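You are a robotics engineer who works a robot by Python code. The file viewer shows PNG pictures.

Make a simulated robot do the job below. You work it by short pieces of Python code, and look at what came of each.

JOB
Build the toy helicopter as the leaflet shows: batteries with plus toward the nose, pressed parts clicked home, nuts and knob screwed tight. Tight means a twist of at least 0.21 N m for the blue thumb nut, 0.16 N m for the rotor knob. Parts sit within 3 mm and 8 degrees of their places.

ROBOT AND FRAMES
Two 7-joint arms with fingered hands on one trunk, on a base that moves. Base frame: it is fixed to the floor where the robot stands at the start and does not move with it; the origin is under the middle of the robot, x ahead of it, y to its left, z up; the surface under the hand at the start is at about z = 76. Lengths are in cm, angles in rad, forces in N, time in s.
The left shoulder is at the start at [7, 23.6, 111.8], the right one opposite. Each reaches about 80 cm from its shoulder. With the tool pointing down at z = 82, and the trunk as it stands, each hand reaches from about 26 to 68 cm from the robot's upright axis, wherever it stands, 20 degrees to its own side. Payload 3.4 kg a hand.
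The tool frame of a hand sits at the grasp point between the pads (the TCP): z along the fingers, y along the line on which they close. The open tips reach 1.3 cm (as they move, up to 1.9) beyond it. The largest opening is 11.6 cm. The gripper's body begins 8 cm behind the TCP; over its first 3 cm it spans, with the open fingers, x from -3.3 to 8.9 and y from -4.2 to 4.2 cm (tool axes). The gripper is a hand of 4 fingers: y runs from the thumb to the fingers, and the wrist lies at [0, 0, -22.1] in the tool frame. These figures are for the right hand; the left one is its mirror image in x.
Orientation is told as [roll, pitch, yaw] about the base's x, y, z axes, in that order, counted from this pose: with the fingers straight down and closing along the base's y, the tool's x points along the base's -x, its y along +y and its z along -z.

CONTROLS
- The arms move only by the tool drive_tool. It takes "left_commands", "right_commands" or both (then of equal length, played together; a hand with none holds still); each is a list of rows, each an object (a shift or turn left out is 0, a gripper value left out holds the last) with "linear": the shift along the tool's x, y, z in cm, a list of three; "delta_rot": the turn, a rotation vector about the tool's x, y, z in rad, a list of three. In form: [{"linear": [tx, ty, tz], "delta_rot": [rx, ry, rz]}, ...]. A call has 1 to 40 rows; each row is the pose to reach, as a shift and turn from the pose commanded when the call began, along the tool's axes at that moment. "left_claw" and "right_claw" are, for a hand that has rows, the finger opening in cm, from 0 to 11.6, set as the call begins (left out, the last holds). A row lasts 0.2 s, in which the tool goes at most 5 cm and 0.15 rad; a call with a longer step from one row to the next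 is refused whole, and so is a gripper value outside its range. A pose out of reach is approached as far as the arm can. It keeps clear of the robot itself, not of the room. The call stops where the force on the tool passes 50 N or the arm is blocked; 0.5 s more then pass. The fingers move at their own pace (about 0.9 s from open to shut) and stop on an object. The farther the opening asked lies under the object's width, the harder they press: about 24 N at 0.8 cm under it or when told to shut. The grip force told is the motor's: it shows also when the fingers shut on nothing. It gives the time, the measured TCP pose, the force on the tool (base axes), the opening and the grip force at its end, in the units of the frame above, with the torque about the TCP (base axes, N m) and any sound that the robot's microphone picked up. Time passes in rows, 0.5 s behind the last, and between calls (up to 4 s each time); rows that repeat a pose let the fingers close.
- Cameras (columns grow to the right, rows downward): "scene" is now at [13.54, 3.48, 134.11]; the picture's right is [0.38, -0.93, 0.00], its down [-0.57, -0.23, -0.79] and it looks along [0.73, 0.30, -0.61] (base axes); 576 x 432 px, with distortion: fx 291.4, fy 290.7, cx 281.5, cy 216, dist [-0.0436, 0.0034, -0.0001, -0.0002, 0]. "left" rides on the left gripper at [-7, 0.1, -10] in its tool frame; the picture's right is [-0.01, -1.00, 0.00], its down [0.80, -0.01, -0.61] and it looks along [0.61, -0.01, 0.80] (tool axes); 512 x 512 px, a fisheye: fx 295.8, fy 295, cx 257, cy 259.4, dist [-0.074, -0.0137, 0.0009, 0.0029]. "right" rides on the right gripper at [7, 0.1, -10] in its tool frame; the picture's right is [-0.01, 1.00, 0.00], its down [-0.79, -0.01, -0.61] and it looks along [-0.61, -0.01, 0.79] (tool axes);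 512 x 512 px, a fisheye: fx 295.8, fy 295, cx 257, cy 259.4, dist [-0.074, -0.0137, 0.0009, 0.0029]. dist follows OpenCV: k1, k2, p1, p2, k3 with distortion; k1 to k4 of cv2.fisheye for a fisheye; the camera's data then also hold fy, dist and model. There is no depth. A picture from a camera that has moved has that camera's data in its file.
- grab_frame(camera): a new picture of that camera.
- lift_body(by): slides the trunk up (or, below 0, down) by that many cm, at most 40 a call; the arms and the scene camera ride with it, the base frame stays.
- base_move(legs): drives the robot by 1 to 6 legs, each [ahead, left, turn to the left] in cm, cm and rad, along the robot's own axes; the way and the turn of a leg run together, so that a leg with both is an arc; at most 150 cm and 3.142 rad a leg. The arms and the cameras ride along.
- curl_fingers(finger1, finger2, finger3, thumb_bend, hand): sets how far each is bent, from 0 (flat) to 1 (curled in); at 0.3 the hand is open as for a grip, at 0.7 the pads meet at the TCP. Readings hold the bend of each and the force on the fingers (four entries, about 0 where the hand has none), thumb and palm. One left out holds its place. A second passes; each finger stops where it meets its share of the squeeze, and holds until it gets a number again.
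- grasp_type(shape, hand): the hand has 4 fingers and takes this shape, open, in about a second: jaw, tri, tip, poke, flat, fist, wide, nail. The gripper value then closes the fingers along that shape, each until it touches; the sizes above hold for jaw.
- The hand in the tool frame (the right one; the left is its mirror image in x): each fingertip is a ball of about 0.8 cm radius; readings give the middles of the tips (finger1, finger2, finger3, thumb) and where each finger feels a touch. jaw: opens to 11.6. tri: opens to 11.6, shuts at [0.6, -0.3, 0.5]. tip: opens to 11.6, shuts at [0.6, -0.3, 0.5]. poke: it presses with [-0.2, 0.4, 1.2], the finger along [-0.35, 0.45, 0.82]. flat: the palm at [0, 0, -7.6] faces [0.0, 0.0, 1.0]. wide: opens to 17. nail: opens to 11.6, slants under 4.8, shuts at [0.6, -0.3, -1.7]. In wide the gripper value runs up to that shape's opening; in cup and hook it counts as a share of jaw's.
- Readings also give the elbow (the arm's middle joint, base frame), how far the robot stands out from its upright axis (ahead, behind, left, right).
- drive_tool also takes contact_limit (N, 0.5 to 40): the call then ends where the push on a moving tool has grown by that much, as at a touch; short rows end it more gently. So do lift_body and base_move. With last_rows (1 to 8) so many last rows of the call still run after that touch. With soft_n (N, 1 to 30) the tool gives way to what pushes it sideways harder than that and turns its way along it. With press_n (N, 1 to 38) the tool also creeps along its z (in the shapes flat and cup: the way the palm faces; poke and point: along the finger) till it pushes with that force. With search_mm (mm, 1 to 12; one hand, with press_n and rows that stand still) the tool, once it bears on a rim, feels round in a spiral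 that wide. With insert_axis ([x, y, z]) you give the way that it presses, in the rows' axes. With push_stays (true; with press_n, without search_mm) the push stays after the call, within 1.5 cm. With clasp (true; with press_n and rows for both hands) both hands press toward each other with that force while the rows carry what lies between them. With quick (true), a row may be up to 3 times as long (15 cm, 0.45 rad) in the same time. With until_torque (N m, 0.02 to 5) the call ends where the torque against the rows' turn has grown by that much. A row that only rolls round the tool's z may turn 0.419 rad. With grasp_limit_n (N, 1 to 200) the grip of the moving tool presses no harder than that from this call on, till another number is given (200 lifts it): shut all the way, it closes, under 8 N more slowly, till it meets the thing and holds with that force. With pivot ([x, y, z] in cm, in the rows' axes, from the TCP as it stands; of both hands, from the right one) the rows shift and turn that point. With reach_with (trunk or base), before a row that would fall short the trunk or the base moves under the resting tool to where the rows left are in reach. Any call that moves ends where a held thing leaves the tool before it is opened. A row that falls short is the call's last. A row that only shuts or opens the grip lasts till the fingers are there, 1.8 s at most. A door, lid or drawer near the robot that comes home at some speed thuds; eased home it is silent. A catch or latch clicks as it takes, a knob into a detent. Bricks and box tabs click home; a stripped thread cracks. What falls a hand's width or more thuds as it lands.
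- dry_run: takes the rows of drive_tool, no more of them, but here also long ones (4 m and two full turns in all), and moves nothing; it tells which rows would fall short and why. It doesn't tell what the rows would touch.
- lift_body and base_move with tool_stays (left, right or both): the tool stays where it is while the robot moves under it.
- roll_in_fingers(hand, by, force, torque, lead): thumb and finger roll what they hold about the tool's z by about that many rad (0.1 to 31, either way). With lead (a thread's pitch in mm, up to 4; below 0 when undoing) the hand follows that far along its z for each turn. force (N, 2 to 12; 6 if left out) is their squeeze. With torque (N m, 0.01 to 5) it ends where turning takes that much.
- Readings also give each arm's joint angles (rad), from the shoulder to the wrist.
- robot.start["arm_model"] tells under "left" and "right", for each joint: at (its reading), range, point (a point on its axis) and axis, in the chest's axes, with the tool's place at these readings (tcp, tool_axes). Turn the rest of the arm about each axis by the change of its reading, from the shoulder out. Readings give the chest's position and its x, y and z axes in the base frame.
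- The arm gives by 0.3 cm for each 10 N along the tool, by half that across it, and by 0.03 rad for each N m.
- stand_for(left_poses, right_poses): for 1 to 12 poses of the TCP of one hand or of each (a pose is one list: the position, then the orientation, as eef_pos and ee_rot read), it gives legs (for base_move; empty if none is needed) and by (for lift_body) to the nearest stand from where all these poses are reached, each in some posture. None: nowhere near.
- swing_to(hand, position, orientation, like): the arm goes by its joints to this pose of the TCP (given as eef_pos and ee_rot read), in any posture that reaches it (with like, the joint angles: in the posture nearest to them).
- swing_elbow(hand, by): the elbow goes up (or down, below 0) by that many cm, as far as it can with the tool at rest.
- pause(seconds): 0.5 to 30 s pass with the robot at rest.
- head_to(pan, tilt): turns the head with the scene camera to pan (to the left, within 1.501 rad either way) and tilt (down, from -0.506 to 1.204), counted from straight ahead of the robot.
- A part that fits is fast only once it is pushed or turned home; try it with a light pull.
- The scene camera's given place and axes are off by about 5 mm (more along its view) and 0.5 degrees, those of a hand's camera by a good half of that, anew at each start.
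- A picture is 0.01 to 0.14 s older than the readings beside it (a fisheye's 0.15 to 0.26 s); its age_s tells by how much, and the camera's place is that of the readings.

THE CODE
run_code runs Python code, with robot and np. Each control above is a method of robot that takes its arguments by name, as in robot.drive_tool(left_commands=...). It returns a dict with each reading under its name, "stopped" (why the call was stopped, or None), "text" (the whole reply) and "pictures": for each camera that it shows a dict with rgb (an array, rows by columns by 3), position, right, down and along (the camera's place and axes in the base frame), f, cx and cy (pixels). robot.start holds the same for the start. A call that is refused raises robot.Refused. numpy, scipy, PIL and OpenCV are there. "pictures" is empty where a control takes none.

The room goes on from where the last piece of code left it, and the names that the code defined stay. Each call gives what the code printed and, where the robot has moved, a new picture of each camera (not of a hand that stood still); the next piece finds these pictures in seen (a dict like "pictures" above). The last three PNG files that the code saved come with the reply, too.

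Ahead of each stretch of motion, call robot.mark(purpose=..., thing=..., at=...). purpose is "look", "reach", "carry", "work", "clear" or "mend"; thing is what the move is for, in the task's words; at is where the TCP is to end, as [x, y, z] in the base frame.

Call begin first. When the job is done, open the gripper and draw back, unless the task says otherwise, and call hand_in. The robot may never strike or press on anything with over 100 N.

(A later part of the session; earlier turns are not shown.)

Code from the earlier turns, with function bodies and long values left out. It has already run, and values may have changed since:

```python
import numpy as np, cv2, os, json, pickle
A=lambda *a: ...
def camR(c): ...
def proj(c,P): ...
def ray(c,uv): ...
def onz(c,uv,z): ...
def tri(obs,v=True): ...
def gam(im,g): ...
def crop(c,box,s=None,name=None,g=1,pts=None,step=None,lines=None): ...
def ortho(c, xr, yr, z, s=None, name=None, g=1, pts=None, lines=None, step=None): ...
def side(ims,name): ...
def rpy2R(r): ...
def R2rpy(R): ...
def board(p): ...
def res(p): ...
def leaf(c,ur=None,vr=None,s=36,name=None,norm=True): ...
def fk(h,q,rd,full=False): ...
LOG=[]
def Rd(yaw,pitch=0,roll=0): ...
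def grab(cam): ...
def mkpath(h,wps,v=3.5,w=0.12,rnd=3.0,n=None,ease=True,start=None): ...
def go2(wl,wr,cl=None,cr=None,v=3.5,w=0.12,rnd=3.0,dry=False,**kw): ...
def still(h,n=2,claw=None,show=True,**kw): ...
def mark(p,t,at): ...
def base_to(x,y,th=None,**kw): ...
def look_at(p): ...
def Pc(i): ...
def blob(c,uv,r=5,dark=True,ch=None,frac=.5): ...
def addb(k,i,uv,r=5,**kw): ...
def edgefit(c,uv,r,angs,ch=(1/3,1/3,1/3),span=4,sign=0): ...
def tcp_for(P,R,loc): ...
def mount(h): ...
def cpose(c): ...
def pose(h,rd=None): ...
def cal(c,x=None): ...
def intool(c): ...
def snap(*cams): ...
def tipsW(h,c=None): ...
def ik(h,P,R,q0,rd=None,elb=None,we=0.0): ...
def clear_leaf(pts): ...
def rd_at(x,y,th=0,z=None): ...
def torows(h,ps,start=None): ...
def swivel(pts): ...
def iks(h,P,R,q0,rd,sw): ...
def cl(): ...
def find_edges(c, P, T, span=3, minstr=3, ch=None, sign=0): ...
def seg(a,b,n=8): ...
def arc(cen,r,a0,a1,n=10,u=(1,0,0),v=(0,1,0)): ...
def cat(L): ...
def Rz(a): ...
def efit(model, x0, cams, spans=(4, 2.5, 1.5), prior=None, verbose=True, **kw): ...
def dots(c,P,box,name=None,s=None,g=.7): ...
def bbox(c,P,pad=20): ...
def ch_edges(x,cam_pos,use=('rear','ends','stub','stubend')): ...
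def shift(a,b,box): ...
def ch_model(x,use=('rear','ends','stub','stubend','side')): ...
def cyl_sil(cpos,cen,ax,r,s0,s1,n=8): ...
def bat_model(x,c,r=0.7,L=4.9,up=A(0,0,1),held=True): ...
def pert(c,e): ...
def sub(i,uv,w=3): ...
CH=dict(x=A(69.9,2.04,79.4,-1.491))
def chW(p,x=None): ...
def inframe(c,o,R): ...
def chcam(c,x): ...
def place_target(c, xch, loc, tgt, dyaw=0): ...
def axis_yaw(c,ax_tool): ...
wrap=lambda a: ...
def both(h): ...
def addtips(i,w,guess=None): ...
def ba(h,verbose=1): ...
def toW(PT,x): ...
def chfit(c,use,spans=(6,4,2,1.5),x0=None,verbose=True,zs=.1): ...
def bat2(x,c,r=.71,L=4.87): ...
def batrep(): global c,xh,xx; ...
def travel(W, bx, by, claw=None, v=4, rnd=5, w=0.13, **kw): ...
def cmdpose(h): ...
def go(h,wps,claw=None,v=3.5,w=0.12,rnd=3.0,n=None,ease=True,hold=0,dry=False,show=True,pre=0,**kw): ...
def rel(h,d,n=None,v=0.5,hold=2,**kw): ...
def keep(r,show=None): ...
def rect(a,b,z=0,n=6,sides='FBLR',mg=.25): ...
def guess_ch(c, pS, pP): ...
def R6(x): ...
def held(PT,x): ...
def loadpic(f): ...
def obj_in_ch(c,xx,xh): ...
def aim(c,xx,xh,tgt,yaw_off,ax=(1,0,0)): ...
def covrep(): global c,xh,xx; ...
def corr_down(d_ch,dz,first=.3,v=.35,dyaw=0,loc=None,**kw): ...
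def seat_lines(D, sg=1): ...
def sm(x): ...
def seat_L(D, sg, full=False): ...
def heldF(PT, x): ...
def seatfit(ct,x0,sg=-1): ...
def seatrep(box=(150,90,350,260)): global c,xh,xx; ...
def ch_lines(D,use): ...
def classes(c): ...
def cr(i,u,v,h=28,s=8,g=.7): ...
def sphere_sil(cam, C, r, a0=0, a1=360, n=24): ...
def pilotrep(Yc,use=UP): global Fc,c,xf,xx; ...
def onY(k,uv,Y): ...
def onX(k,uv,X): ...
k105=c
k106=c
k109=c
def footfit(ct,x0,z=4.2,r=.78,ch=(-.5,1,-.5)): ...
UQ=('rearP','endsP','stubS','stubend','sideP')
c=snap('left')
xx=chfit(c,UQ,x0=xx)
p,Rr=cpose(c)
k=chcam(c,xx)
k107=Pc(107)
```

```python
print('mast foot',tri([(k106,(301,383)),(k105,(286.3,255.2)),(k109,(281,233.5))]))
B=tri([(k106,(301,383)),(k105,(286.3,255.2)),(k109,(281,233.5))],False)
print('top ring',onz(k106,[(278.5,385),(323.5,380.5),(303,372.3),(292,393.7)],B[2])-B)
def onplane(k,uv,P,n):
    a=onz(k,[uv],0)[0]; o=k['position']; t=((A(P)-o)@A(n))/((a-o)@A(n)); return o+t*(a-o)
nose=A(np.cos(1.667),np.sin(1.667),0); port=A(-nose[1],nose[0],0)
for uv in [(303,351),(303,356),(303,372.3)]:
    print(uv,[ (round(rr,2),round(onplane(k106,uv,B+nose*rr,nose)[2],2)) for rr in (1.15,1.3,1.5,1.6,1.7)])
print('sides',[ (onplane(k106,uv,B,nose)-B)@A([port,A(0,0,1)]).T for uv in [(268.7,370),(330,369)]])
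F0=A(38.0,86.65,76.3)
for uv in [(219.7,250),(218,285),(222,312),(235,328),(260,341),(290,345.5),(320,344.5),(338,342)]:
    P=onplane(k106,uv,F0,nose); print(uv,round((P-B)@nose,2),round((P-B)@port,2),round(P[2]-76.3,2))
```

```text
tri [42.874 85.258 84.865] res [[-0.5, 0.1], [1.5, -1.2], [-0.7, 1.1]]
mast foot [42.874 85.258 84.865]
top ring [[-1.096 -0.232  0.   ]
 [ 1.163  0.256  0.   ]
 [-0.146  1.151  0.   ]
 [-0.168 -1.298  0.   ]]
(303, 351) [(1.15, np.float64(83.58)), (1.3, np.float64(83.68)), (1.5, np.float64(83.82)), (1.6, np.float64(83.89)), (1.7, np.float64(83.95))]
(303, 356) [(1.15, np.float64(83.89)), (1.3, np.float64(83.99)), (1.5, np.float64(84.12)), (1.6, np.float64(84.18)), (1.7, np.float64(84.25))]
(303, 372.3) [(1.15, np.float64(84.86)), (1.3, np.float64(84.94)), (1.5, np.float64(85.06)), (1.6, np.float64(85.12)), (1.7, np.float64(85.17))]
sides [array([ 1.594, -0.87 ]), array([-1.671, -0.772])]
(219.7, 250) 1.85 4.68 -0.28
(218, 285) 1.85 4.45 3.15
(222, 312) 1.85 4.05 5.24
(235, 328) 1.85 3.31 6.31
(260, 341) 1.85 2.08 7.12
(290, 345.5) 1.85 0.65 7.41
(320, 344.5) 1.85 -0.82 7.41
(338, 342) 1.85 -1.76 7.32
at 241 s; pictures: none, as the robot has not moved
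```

```python
last=None
for r_ in LOG:
    if 'left_eef_pos' in r_ and r_['time_s']!=last:
        last=r_['time_s']
        if r_['left_shape']=='fingers': print(last,r_['left_bend'],r_['left_finger forces'],r_['left_gripper_force'])
```

```text
18.6 [0.62, 0.52, 0.52, 0.71] [14.1, 0.1, 0.1, 0.1, 8.3, 0.0] 11.0
20.2 [0.64, 0.52, 0.52, 0.69] [3.9, 0.1, 0.1, 0.0, 3.8, 0.0] 3.8
21.6 [0.64, 0.52, 0.52, 0.7] [3.8, 0.0, 0.0, 0.0, 4.0, 0.0] 3.8
28.2 [0.65, 0.52, 0.52, 0.7] [3.6, 0.0, 0.1, 0.0, 3.6, 0.1] 2.8
29.7 [0.65, 0.52, 0.52, 0.7] [3.6, 0.0, 0.0, 0.0, 3.5, 0.1] 3.9
30.9 [0.65, 0.52, 0.52, 0.7] [3.6, 0.1, 0.0, 0.0, 3.5, 0.0] 4.2
31.4 [0.65, 0.52, 0.52, 0.7] [3.4, 0.0, 0.0, 0.0, 3.5, 0.1] 3.4
32.7 [0.65, 0.52, 0.52, 0.7] [3.4, 0.0, 0.1, 0.1, 3.5, 0.1] 3.5
34.7 [0.65, 0.52, 0.52, 0.7] [3.2, 0.0, 0.0, 0.0, 3.8, 0.0] 3.9
36.4 [0.66, 0.52, 0.52, 0.7] [5.7, 0.0, 0.0, 0.1, 7.3, 0.0] 6.3
38.0 [0.66, 0.52, 0.52, 0.69] [7.5, 0.1, 0.0, 0.0, 8.7, 0.0] 8.3
52.2 [0.63, 0.71, 0.71, 0.63] [0.0, 0.1, 0.0, 0.0, 0.0, 0.0] 0.2
53.6 [0.63, 0.71, 0.71, 0.62] [0.0, 0.0, 0.0, 0.1, 0.0, 0.0] 0.1
227.5 [0.59, 0.66, 0.67, 0.59] [0.2, 4.0, 3.9, 0.1, 0.1, 0.0] 3.8
229.6 [0.59, 0.66, 0.67, 0.59] [0.0, 4.1, 4.0, 0.0, 0.1, 0.0] 4.3
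232.4 [0.59, 0.66, 0.67, 0.59] [0.0, 4.1, 4.0, 0.0, 0.1, 0.1] 4.1
238.1 [0.59, 0.67, 0.67, 0.59] [0.0, 4.0, 3.9, 0.1, 0.0, 0.0] 4.2
239.2 [0.59, 0.67, 0.67, 0.59] [0.0, 3.9, 3.9, 0.0, 0.0, 0.1] 3.5
241.3 [0.59, 0.67, 0.67, 0.59] [0.1, 4.8, 4.7, 0.0, 0.0, 0.1] 4.6
at 241 s; pictures: none, as the robot has not moved
```

```python
kt=intool(Pc(96))
pts=[(x,s*8.3,7.85) for x in (-.55,3.25) for s in (1,-1)]
L=[[(x-1.62,s*4.7,7.85),(x-1.62,s*9.85,7.85),(x+1.62,s*9.85,7.85),(x+1.62,s*4.7,7.85)] for x in (-.55,3.25) for s in (1,-1)]
crop(kt,(0,80,512,400),s=2,name='a.png',pts=pts,lines=L,g=.7)
# dome's rear silhouette
for k_,uv in ((k106,(262,385)),(k105,(278,284)),(k107,(270,402))):
    o=k_['position']; a=onz(k_,[uv],76.3)[0]; C0=A(43.0,83.9,76.3)
    print([ (X,round(onplane(k_,uv,C0+nose*X,nose)[2]-76.3,2),round((onplane(k_,uv,C0+nose*X,nose)-C0)@port,1)) for X in (-1.5,-2.5,-3.5,-4.5)])
```

```text
[(-1.5, np.float64(7.13), np.float64(1.9)), (-2.5, np.float64(6.61), np.float64(1.8)), (-3.5, np.float64(6.09), np.float64(1.8)), (-4.5, np.float64(5.57), np.float64(1.8))]
[(-1.5, np.float64(8.97), np.float64(0.6)), (-2.5, np.float64(7.88), np.float64(0.5)), (-3.5, np.float64(6.79), np.float64(0.4)), (-4.5, np.float64(5.7), np.float64(0.2))]
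[(-1.5, np.float64(7.21), np.float64(1.4)), (-2.5, np.float64(6.77), np.float64(1.4)), (-3.5, np.float64(6.32), np.float64(1.3)), (-4.5, np.float64(5.88), np.float64(1.2))]
at 241 s; pictures: a.png
```

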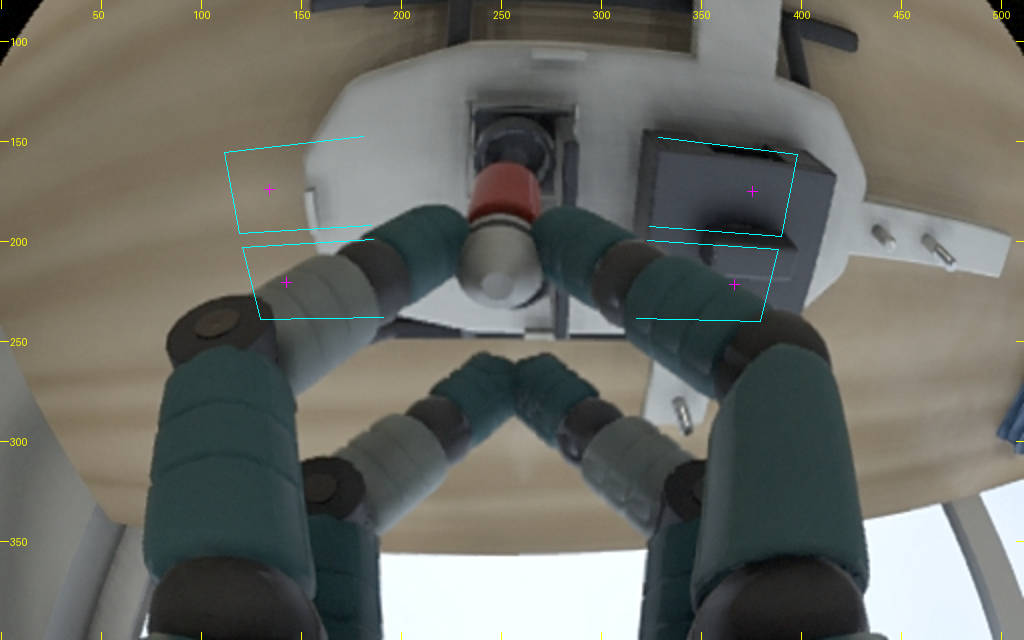

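```python
p,Rr=pose('left')
mark('clear','green pilot',p+A(0,0,5))
r=go('left',[(p+A(0,0,.1),Rr),(p+A(0,0,3.5),Rr)],claw=4.2,v=1.2,rnd=0,pre=1,ease=False)
BOSS=A(42.9,85.2,84.12); Rn=Rd(1.667); T=tcp_for(BOSS,Rn,(-1.88,0,.42)); print(T)
mark('reach','cabin',T)
p,Rr=pose('left')
ok=travel([(p+A(0,0,2),Rr),(A(72,14,93),Rd(.5)),(A(60,41,94),Rd(1.2)),(A(T[0],T[1],93),Rn)],19.3,34.6,rnd=4)
c=snap('left')
crop(c,(0,0,512,512),s=2,name='a.png',g=.7,pts=[BOSS])
```

```text
t 243.3 | base [23.17, -0.53, -0.005] chest z 129.54 
  left [75.45, -4.06, 87.89] [-0.004, 0.0, 0.053] F [-1.3, -0.7, -0.4] T [0.01, -0.02, 0.03] w 4.23 gf 0.0 ff [0.0, 0.0, 0.0, 0.1, 0.1, 0.1] tip
    tips [[-1.91, 2.95, 0.39], [1.9, 2.9, 0.38], [1.92, -2.95, 0.52], [-1.85, -2.9, 0.4]] q [1.028, -0.129, -1.246, 0.75, -2.217, 1.417, -0.681] elb [53.34, 16.83, 116.42]
[43.081 83.329 84.54 ]
dry 18 every row is in reach
t 248.4 | base [23.17, -0.53, -0.005] chest z 129.56 
  left [46.65, 48.16, 92.87] [0.002, 0.001, 1.669] F [0.4, 0.4, -0.9] T [0.03, 0.0, 0.0] w 4.23 gf 0.0 ff [0.0, 0.1, 0.1, 0.1, 0.0, 0.0] tip
    tips [[-1.91, 2.95, 0.39], [1.9, 2.9, 0.38], [1.92, -2.95, 0.52], [-1.85, -2.9, 0.4]] q [0.316, 2.04, -1.197, 2.124, -1.55, 0.644, 0.281] elb [28.24, 48.03, 139.35]
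leaflet clearance 19.8
t 251.3 | base [19.0, 34.9, 0.011] chest z 129.6 
  left [41.75, 83.85, 92.81] [0.003, 0.001, 1.681] F [-0.3, -0.8, -0.3] T [0.01, 0.01, -0.01] w 4.23 gf 0.0 ff [0.0, 0.0, 0.0, 0.0, 0.1, 0.1] tip
  right [70.15, 9.97, 113.87] [-0.005, 0.002, 0.012] F [-0.9, 0.1, 0.0] T [-0.01, -0.01, -0.02] w 11.61 gf 0.1 ff [0.0, 0.1, 0.0, 0.1, 0.0, 0.1] jaw
leaflet clearance 42.5
pic left 115 pose [41.7   83.913 92.782] [0.004 0.001 1.68 ]
at 251 s; pictures: scene, right, left, a.png
```

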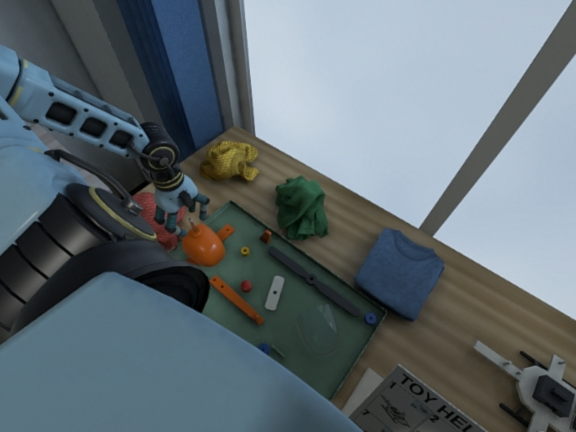

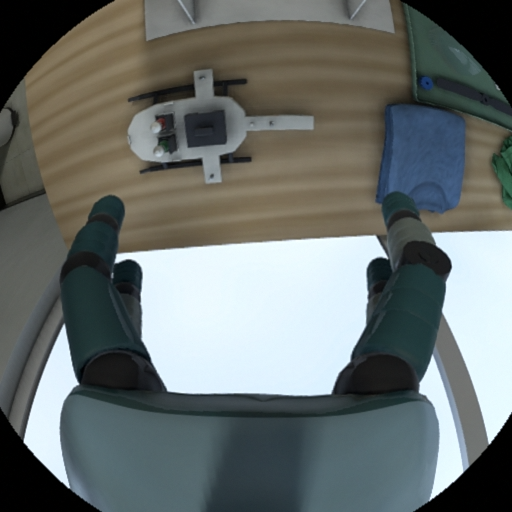

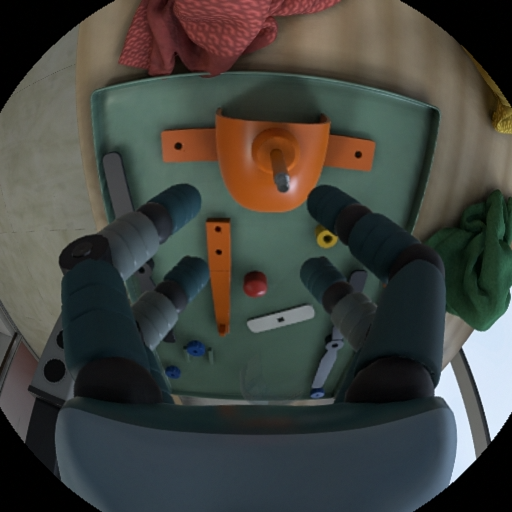

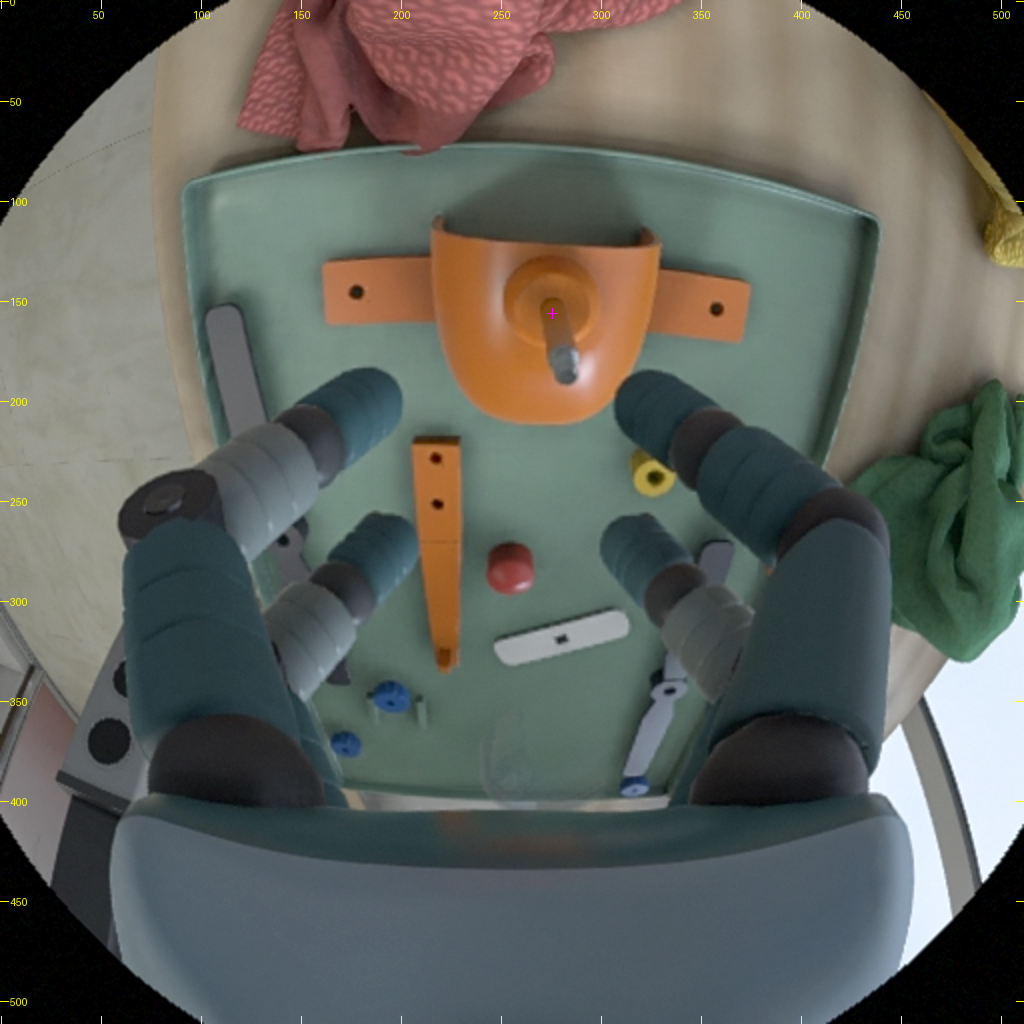

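```python
k115=c
CB=dict(h=8.3,w=1.62,L=9.85,tf=.4,rh=.33,bx=1.3,bz=8.55,br=1.18)
def cab_L(D,boss=True,front=True):
    Ls=[]
    for sg in(1,-1):
        Ls+=[seg((-D['w'],5.6*sg,D['tf']),(-D['w'],9.4*sg,D['tf']),8),seg((-1.3,D['L']*sg,D['tf']),(1.3,D['L']*sg,D['tf']),6),arc((0,D['h']*sg,D['tf']),D['rh'],0,330,12)]
        if front: Ls.append(seg((D['w'],5.6*sg,0),(D['w'],9.4*sg,0),8))
    return cat(Ls)
ha,hb=onz(c,[blob(c,(178,145.5),5),blob(c,(358,154),5)],76.7); print(ha,hb,np.linalg.norm(ha-hb))
d=ha-hb; x0=A(*((ha+hb)/2)[:2],np.arctan2(d[1],d[0])-np.pi/2,np.linalg.norm(d)/2,1.62,9.85,.33)
def cm(x,k):
    D=dict(CB,h=x[3],w=x[4],L=x[5],rh=x[6]); return toW(cab_L(D),A(x[0],x[1],76.3,x[2]))
x=efit(cm,x0,[c],spans=(3,2,1.5))
XC=A(x[0],x[1],76.3,x[2]); CB.update(h=x[3],w=x[4],L=x[5],rh=x[6])
k=chcam(c,XC)
dots(c,np.vstack([cm(x,0)[0],chW(arc((1.3,0,8.55),1.18,0,345,24)[0],XC)]),(150,95,390,220),'a.png',g=.8)
ortho(k,(-2,4.5),(-3,3),8.55,name='b.png',g=.7,step=.5,s=150)
```

```text
[34.504 83.211 76.7  ] [51.429 84.541 76.7  ] 16.97701149234625
fit [42.963 83.854 -4.633  8.498  1.578 10.121  0.357] sd [0.011 0.009 0.001 0.016 0.011 0.016 0.012] n 68 med 0.12
at 251 s; pictures: a.png, b.png
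```

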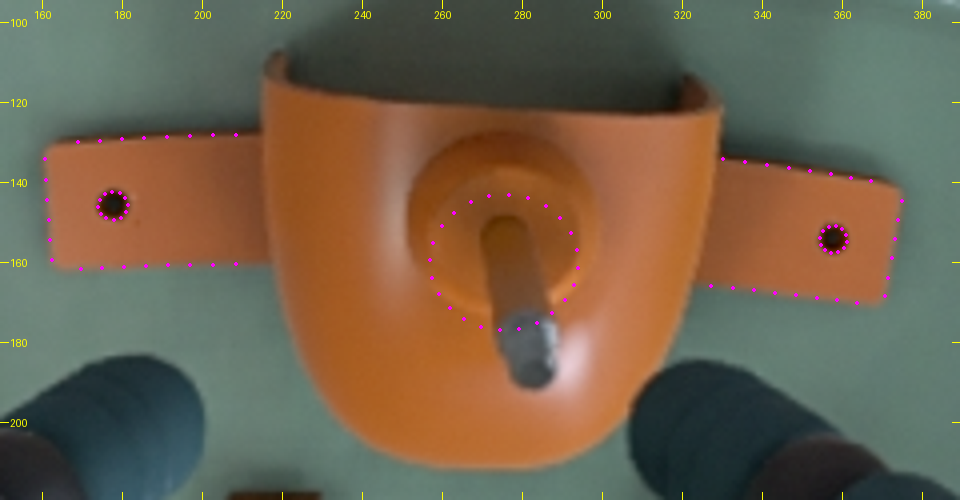

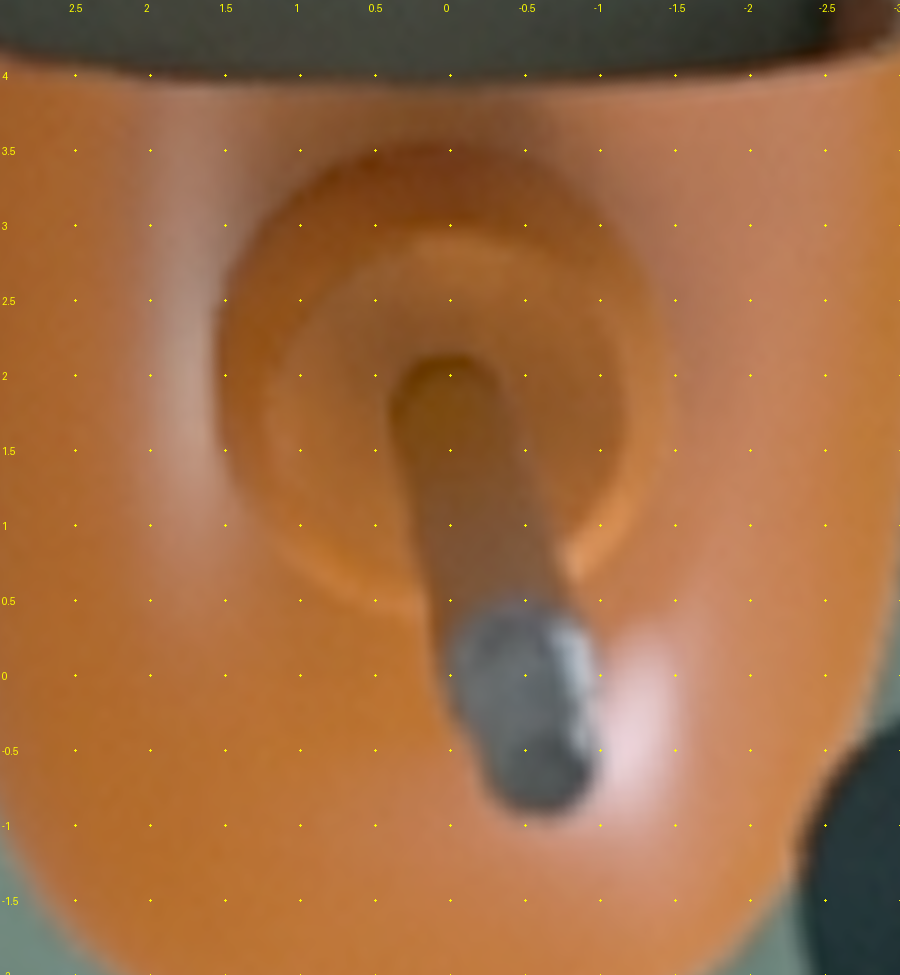

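```python
CB['bx']=1.75; XC[3]=wrap(XC[3]); print(XC)
Rn=Rd(XC[3]); T=tcp_for(chW((1.75,0.03,7.85),XC),Rn,(-1.88,0,.42)); print(T); mark('reach','cabin',T)
r=go('left',[(T+A(0,0,6.3),Rn),(T+A(0,0,1.0),Rn)],v=2.5,rnd=1.5,hold=2)
c=snap('left'); p,Rr=cpose(c)
XC2=efit(lambda x,k:toW(cab_L(CB),x),XC,[c],spans=(6,3,2,1.5),prior=[1,1,.3,.1])
dots(c,np.vstack([toW(cab_L(CB),XC2)[0],chW(arc((1.75,0,8.55),1.18,0,345,24)[0],XC2)]),(100,100,410,300),'a.png',g=.8)
print('boss in tool',Rr.T@(chW((1.75,0,7.85),XC2)-p))
```

```text
[42.963 83.854 76.3    1.65 ]
[42.944 83.722 84.57 ]
t 252.8 | base [19.0, 34.9, 0.011] chest z 129.5 
  left [43.06, 83.58, 85.48] [0.0, -0.004, 1.656] F [-0.4, -0.8, -0.5] T [0.03, -0.01, -0.03] w 4.23 gf 0.1 ff [0.0, 0.1, 0.0, 0.0, 0.0, 0.0] tip
    tips [[-1.91, 2.95, 0.39], [1.9, 2.9, 0.38], [1.92, -2.95, 0.52], [-1.85, -2.9, 0.4]] q [0.234, 1.78, -1.19, 1.941, -1.751, 0.614, 0.384] elb [25.6, 85.64, 133.0]
  > left_mean force: [-0.22, 0.21, -0.76]
pic left 116 pose [43.018 83.543 85.463] [-0.001 -0.003  1.655]
fit [43.051 83.596 76.222  1.649] sd [0.01  0.012 0.02  0.001] n 67 med 0.17
boss in tool [-1.796 -0.046  1.396]
at 253 s; pictures: scene, left, a.png
```

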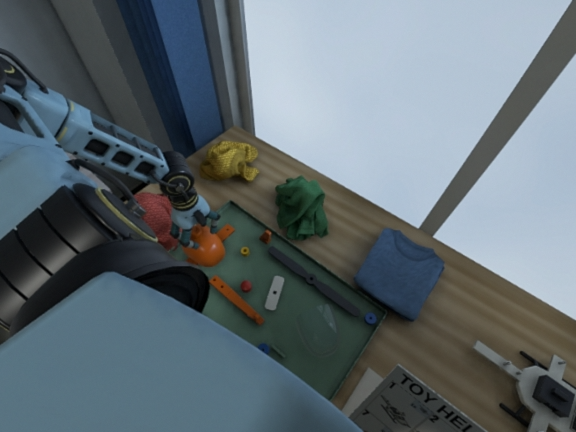

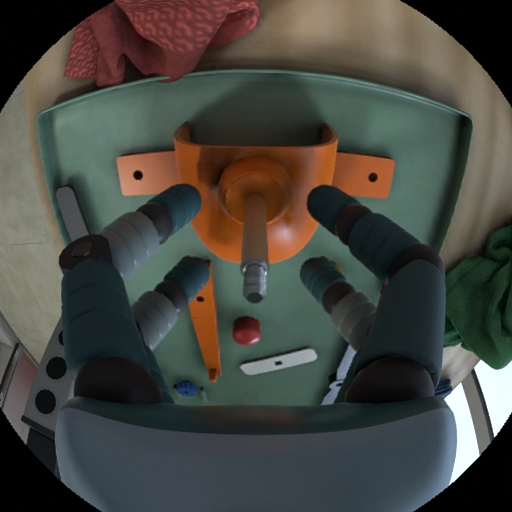

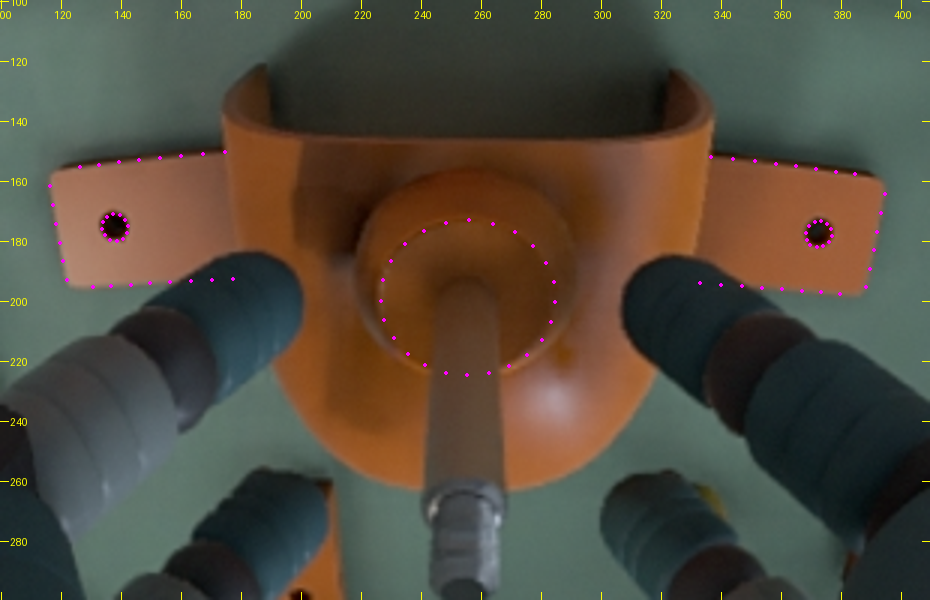

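```python
k116=c
crop(c,(225,180,285,310),name='b.png',g=.7)
r=rel('left',Rr@A(0.03,-0.04,1.0),n=3,hold=1,contact_limit=3)
r=still('left',4,claw=0,grasp_limit_n=14)
c=snap('left'); ct=intool(c); p,Rr=cpose(c)
xh=efit(lambda x,k:heldF(cab_L(CB),x),[-.1,0,8.25,np.pi,0,0],[ct],spans=(6,3,2,1.5),prior=[1,1,.5,.1,.03,.05])
dots(ct,np.vstack([heldF(cab_L(CB),xh)[0],heldF(arc((1.75,0,8.55),1.18,0,345,24),xh)[0]]),(100,100,410,300),'a.png',g=.8)
```

```text
t 253.9 | base [19.0, 34.9, 0.011] chest z 129.5 
  left [43.16, 83.62, 84.63] [-0.002, -0.004, 1.656] F [0.2, 0.5, 0.1] T [0.01, 0.0, 0.02] w 4.23 gf 0.0 ff [0.0, 0.0, 0.0, 0.0, 0.1, 0.0] tip
    tips [[-1.91, 2.95, 0.39], [1.9, 2.9, 0.38], [1.92, -2.95, 0.52], [-1.85, -2.9, 0.4]] q [0.229, 1.752, -1.19, 1.918, -1.77, 0.614, 0.391] elb [25.87, 85.87, 131.86]
t 255.6 | base [19.0, 34.9, 0.011] chest z 129.53 
  left [43.17, 83.61, 84.83] [-0.005, -0.01, 1.654] F [1.9, -0.6, 4.9] T [0.11, -0.12, -0.04] w 1.6 gf 0.1 ff [2.6, 0.1, 0.0, 0.0, 6.7, 0.1] tip
    tips [[-1.91, 2.98, 0.51], [1.83, 1.76, 0.46], [1.91, -0.79, 0.45], [-1.8, -1.66, 0.61]] q [0.229, 1.758, -1.19, 1.925, -1.78, 0.609, 0.401] elb [25.44, 85.79, 131.96]
  > left_mean force: [1.03, -0.08, 3.05]
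  > left_touch: [[-1.86, 2.4, 0.6], -, -, [-2.11, -1.71, 1.44]]
pic left 117 pose [43.052 83.629 84.819] [-0.005 -0.01   1.653]
fit [-0.058 -0.065  8.383  3.145 -0.011  0.011] sd [0.031 0.057 0.075 0.004 0.022 0.012] n 39 med 0.09
at 256 s; pictures: scene, left, b.png, a.png
```

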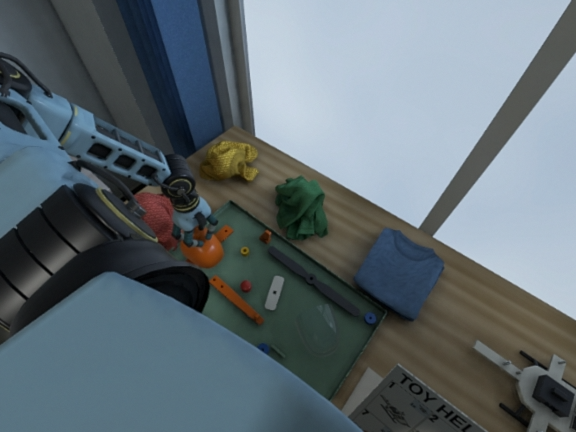

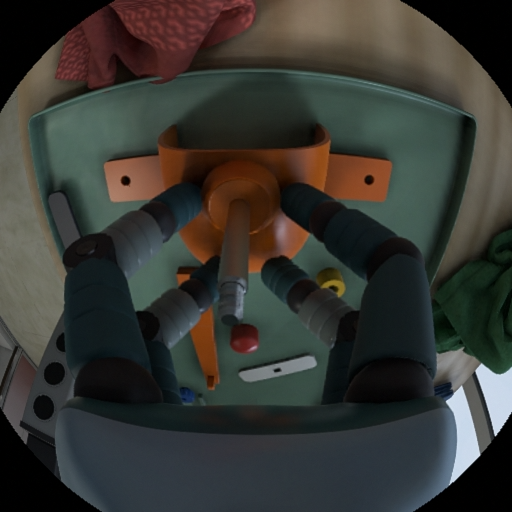

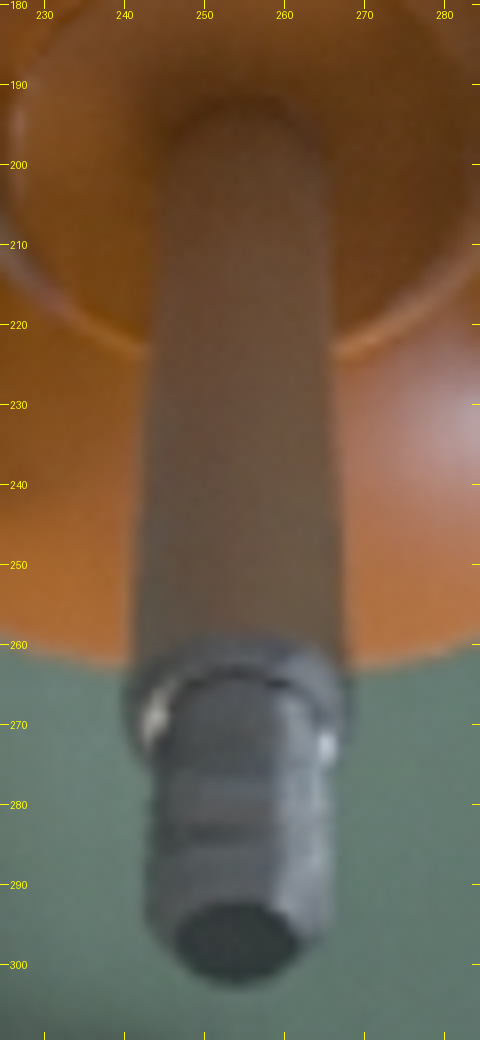

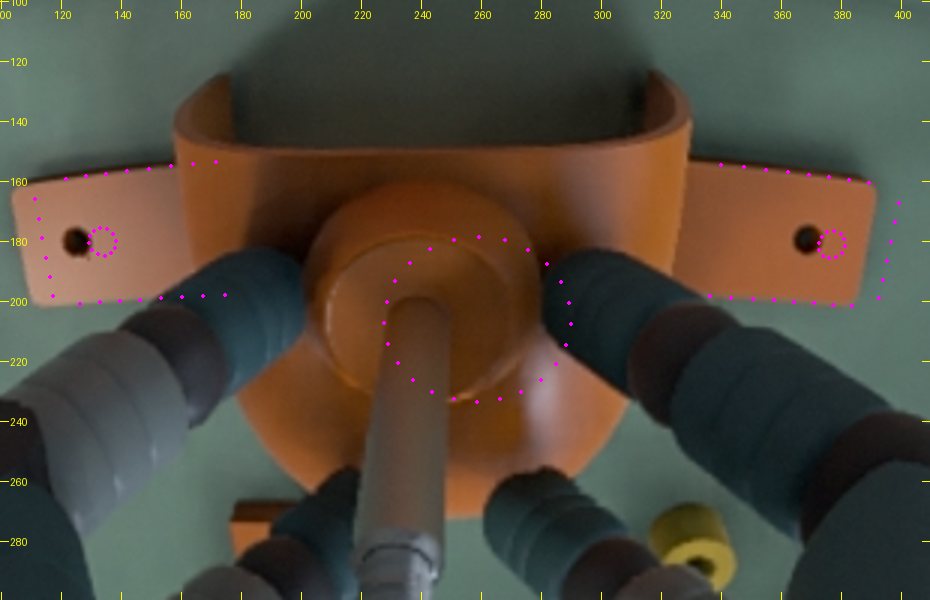

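```python
p,Rr=pose('left')
r=go('left',[(p+A(0,0,.15),Rd(1.654))],n=1,hold=4)
c=snap('left'); ct=intool(c); p,Rr=cpose(c)
def cabfit(ct,x0,spans=(8,4,2,1.5)):
    PT=cat([cab_L(CB),arc((1.75,0,8.55),1.18,0,345,24)])
    x=efit(lambda x,k:heldF(PT,x),x0,[ct],spans=spans,prior=[1,1,.5,.1,.05,.05])
    dots(ct,heldF(PT,x)[0],(95,100,415,300),'a.png',g=.8); return x
xh=cabfit(ct,[-.06,.45,8.4,np.pi,0,0])
```

```text
t 256.7 | base [18.99, 34.9, 0.011] chest z 129.47 
  left [43.2, 83.54, 84.94] [-0.001, 0.005, 1.651] F [-0.1, -0.5, 0.7] T [0.01, -0.09, -0.01] w 1.19 gf 14.6 ff [13.9, 0.1, 0.1, 0.0, 13.9, 0.1] tip
    tips [[-1.91, 3.46, 0.56], [2.01, 1.22, 0.25], [1.83, 0.19, 0.25], [-1.84, -0.87, 0.41]] q [0.232, 1.761, -1.189, 1.92, -1.737, 0.614, 0.36] elb [25.25, 85.7, 132.12]
  > left_mean force: [0.1, -0.17, -0.17]
  > left_touch: [[-1.88, 2.88, 0.49], -, -, [-2.04, -0.55, 0.65]]
pic left 118 pose [43.149 83.531 84.957] [0.002 0.005 1.652]
fit [-0.179  0.584  8.493  3.131 -0.006  0.005] sd [0.018 0.017 0.043 0.001 0.002 0.002] n 46 med 0.16
at 257 s; pictures: scene, left, a.png
```

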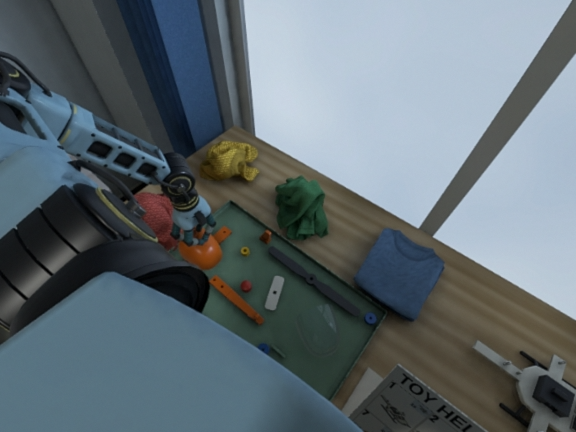

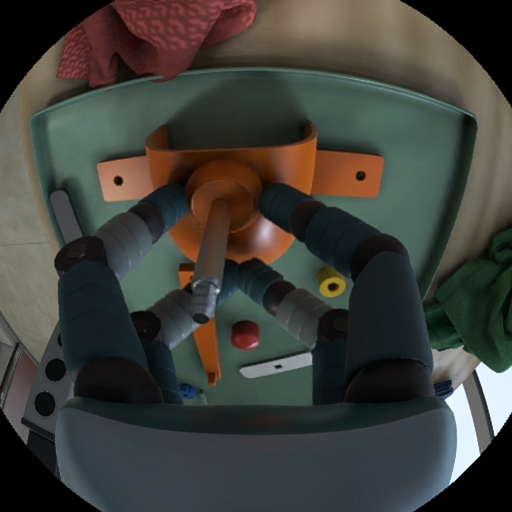

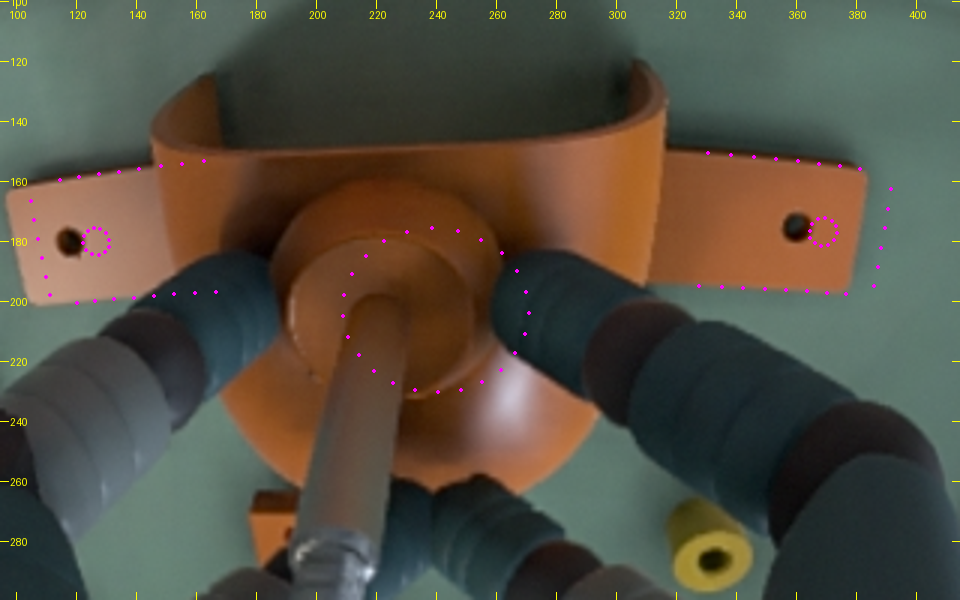

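```python
xh=cabfit(ct,[-.1,1.25,8.5,3.13,0,0],spans=(5,3,2,1.5))
mark('carry','cabin',chW((-.1,-1.2,8.6)))
p,Rr=pose('left')
r=go('left',[(p+A(0,0,2),Rr),(p+A(0.5,-1,11),Rr)],v=2.2,rnd=1,hold=2)
c=snap('left'); ct=intool(c); xh=cabfit(ct,xh,spans=(6,3,2,1.5))
```

```text
fit [-0.206  1.28   8.448  3.132  0.006  0.006] sd [0.012 0.008 0.018 0.001 0.002 0.001] n 92 med 0.19
t 258.6 | base [19.0, 34.9, 0.011] chest z 129.47 
  left [43.65, 82.47, 95.97] [0.001, 0.005, 1.651] F [0.6, 0.3, 0.0] T [0.0, 0.02, 0.02] w 1.13 gf 13.7 ff [13.0, 0.0, 0.0, 0.0, 12.9, 0.1] tip
    tips [[-1.91, 3.46, 0.56], [2.01, 1.22, 0.25], [1.93, 0.12, 0.23], [-1.84, -0.87, 0.41]] q [0.34, 2.086, -1.103, 2.169, -1.482, 0.735, 0.257] elb [22.74, 83.48, 140.5]
  > left_mean force: [-0.22, -0.38, -0.93]
  > left_touch: [[-1.94, 2.89, 0.46], -, -, [-1.89, -0.4, 0.59]]
pic left 119 pose [43.643 82.58  95.95 ] [0.003 0.004 1.651]
fit [-0.608  1.373  8.507  3.126  0.054  0.017] sd [0.013 0.008 0.019 0.001 0.002 0.001] n 90 med 0.27
at 259 s; pictures: scene, left, a.png
```

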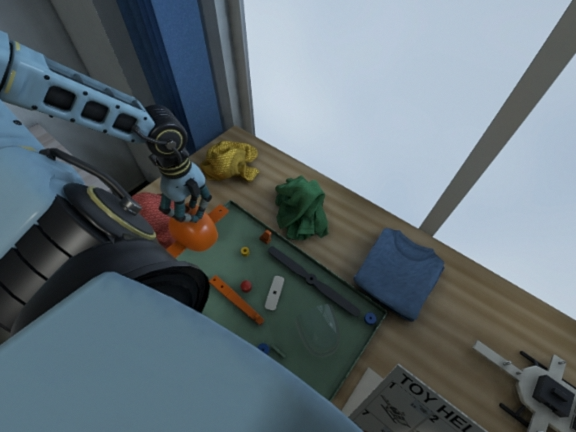

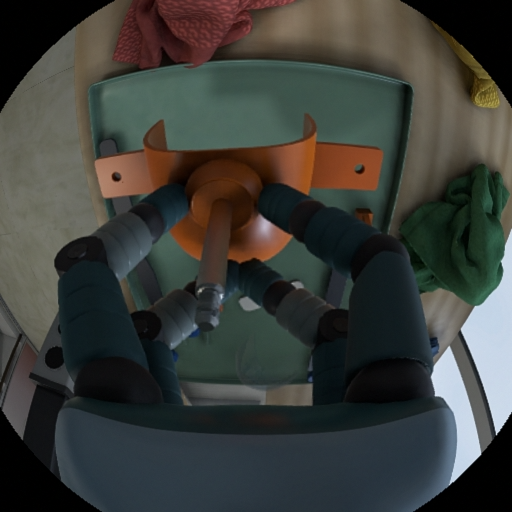

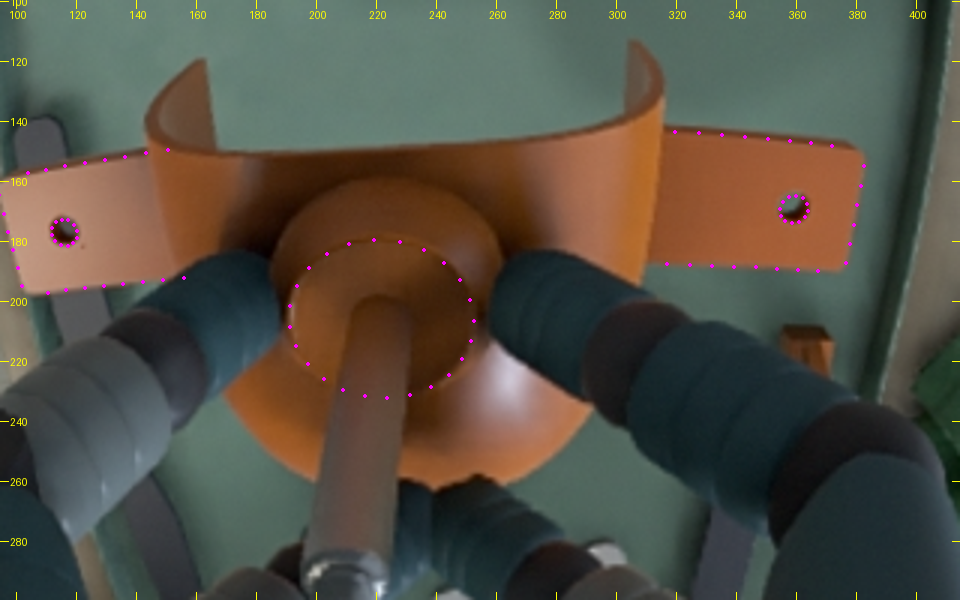

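```python
r=still('left',1,grasp_limit_n=24,claw=0)
r=base_to(23,-0.7,0); print(cl())
c=snap('left'); ct=intool(c); xh=cabfit(ct,xh,spans=(6,3,2,1.5))
```

```text
t 259.3 | base [19.0, 34.9, 0.011] chest z 129.47 
  left [43.65, 82.47, 95.98] [0.001, 0.005, 1.651] F [0.2, 0.2, -0.4] T [0.0, 0.02, 0.05] w 1.12 gf 23.7 ff [22.2, 0.0, 0.1, 0.1, 20.4, 0.0] tip
    tips [[-1.93, 3.27, 0.33], [2.01, 1.22, 0.25], [1.95, 0.22, 0.19], [-1.76, -0.82, 0.39]] q [0.342, 2.086, -1.103, 2.169, -1.48, 0.735, 0.255] elb [22.74, 83.48, 140.5]
  > left_mean force: [0.1, 0.12, -0.98]
  > left_touch: [[-1.93, 2.8, 0.53], -, -, [-1.86, -0.36, 0.6]]
t 262.1 | base [22.65, -0.76, -0.001] chest z 129.46 
  left [48.11, 46.92, 96.0] [0.002, 0.004, 1.64] F [0.6, 0.5, -0.5] T [-0.02, -0.05, -0.01] w 1.09 gf 23.8 ff [21.5, 0.1, 0.0, 0.1, 19.6, 0.1] tip
  right [73.71, -25.81, 113.89] [-0.002, 0.002, 0.002] F [-1.1, 0.2, -0.1] T [-0.01, -0.02, 0.0] w 11.61 gf 0.1 ff [0.0, 0.0, 0.0, 0.0, 0.1, 0.0] jaw
  > left_touch: [[-1.84, 2.72, 0.5], -, -, [-1.87, -0.39, 0.59]]
21.1
pic left 120 pose [48.064 46.739 96.023] [0.003 0.004 1.64 ]
fit [-0.739  1.417  8.524  3.124  0.063  0.026] sd [0.013 0.008 0.019 0.001 0.002 0.001] n 84 med 0.19
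at 262 s; pictures: scene, right, left, a.png
```

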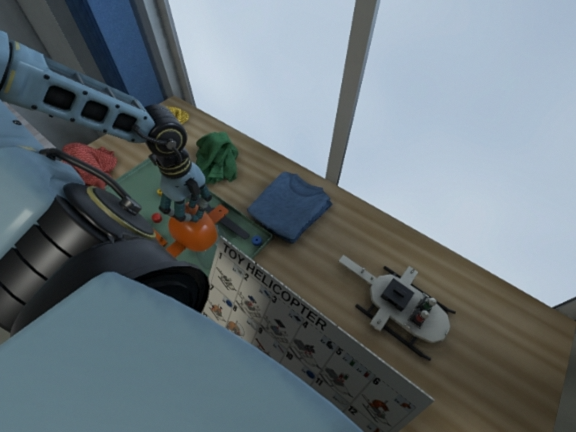

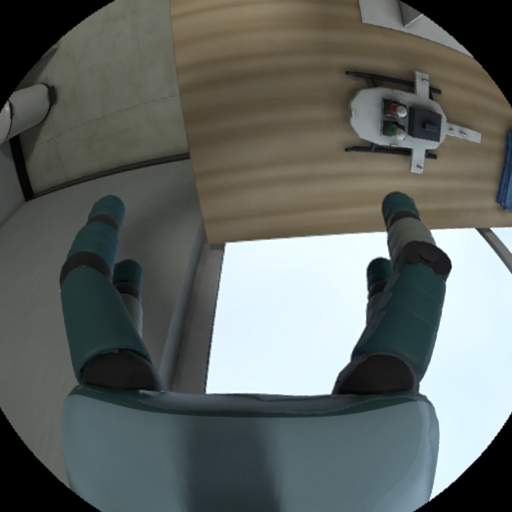

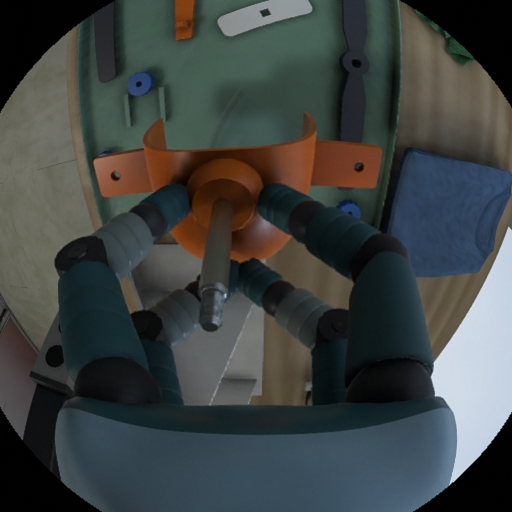

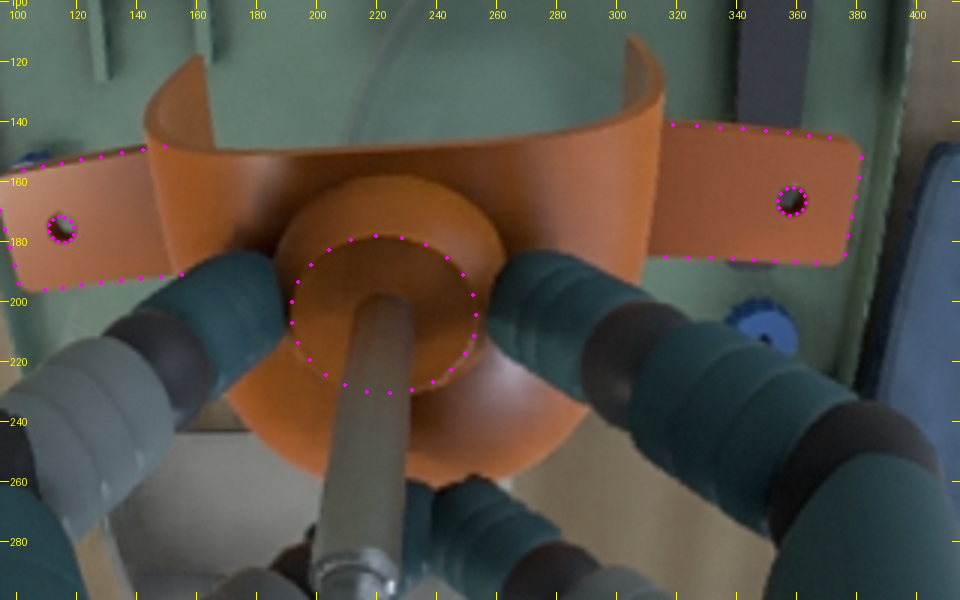

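```python
FL=np.diag([1,-1,-1.])
def hand_for(xh,o_w,R_w):
    Rt=R6(xh)@FL; Rh=R_w@Rt.T; return A(o_w)-Rh@xh[:3],Rh
CH['x']=A(71.3,2.3,79.53,-1.523)
T,Rn=hand_for(xh,chW((0,0,3.6)),Rz(CH['x'][3])); print(T,R2rpy(Rn))
mark('carry','cabin',T-A(0,0,3.6))
W=[(A(63,42,97),Rd(.75)),(A(72,18,97),Rd(-.55)),(T+A(0,0,4.5),Rn),(T,Rn)]
r=go('left',W,v=4,rnd=3,w=.12,dry=True)
if 'every row' in r['text']:
    r=go('left',W,v=4,rnd=3,w=.12,hold=2); print(cl())
    c=snap('left'); ct=intool(c); xh=cabfit(ct,xh,spans=(6,3,2,1.5)); crop(c,(0,0,512,512),s=2,name='b.png',g=.6)
```

```text
[70.106  2.47  91.718] [-0.027  0.062 -1.542]
dry 30 every row is in reach
t 264.4 | base [22.65, -0.76, -0.001] chest z 129.5 | STOP: stopped in row 10 (left hand): the held thing left the tool; the commanded pose is now the measured one
  left [61.49, 42.51, 97.05] [0.001, 0.005, 0.842] F [-0.7, -0.4, -0.1] T [-0.02, 0.0, -0.01] w 0.0 gf 0.1 ff [0.0, 0.0, 0.0, 0.0, 0.0, 0.0] tip
    tips [[-1.92, 1.95, 0.53], [1.88, 1.09, 0.52], [1.86, -0.41, 0.48], [-1.79, -0.42, 0.55]] q [0.347, 1.515, -0.635, 1.888, -1.712, 1.318, -0.368] elb [32.96, 50.36, 127.1]
23.3
pic left 121 pose [61.497 42.476 96.922] [0.    0.003 0.841]
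fit [-0.732  1.407  8.584  3.084  0.076 -0.004] sd [0.026 0.022 0.049 0.003 0.003 0.003] n 27 med 0.2
at 264 s; pictures: scene, left, a.png, b.png
```

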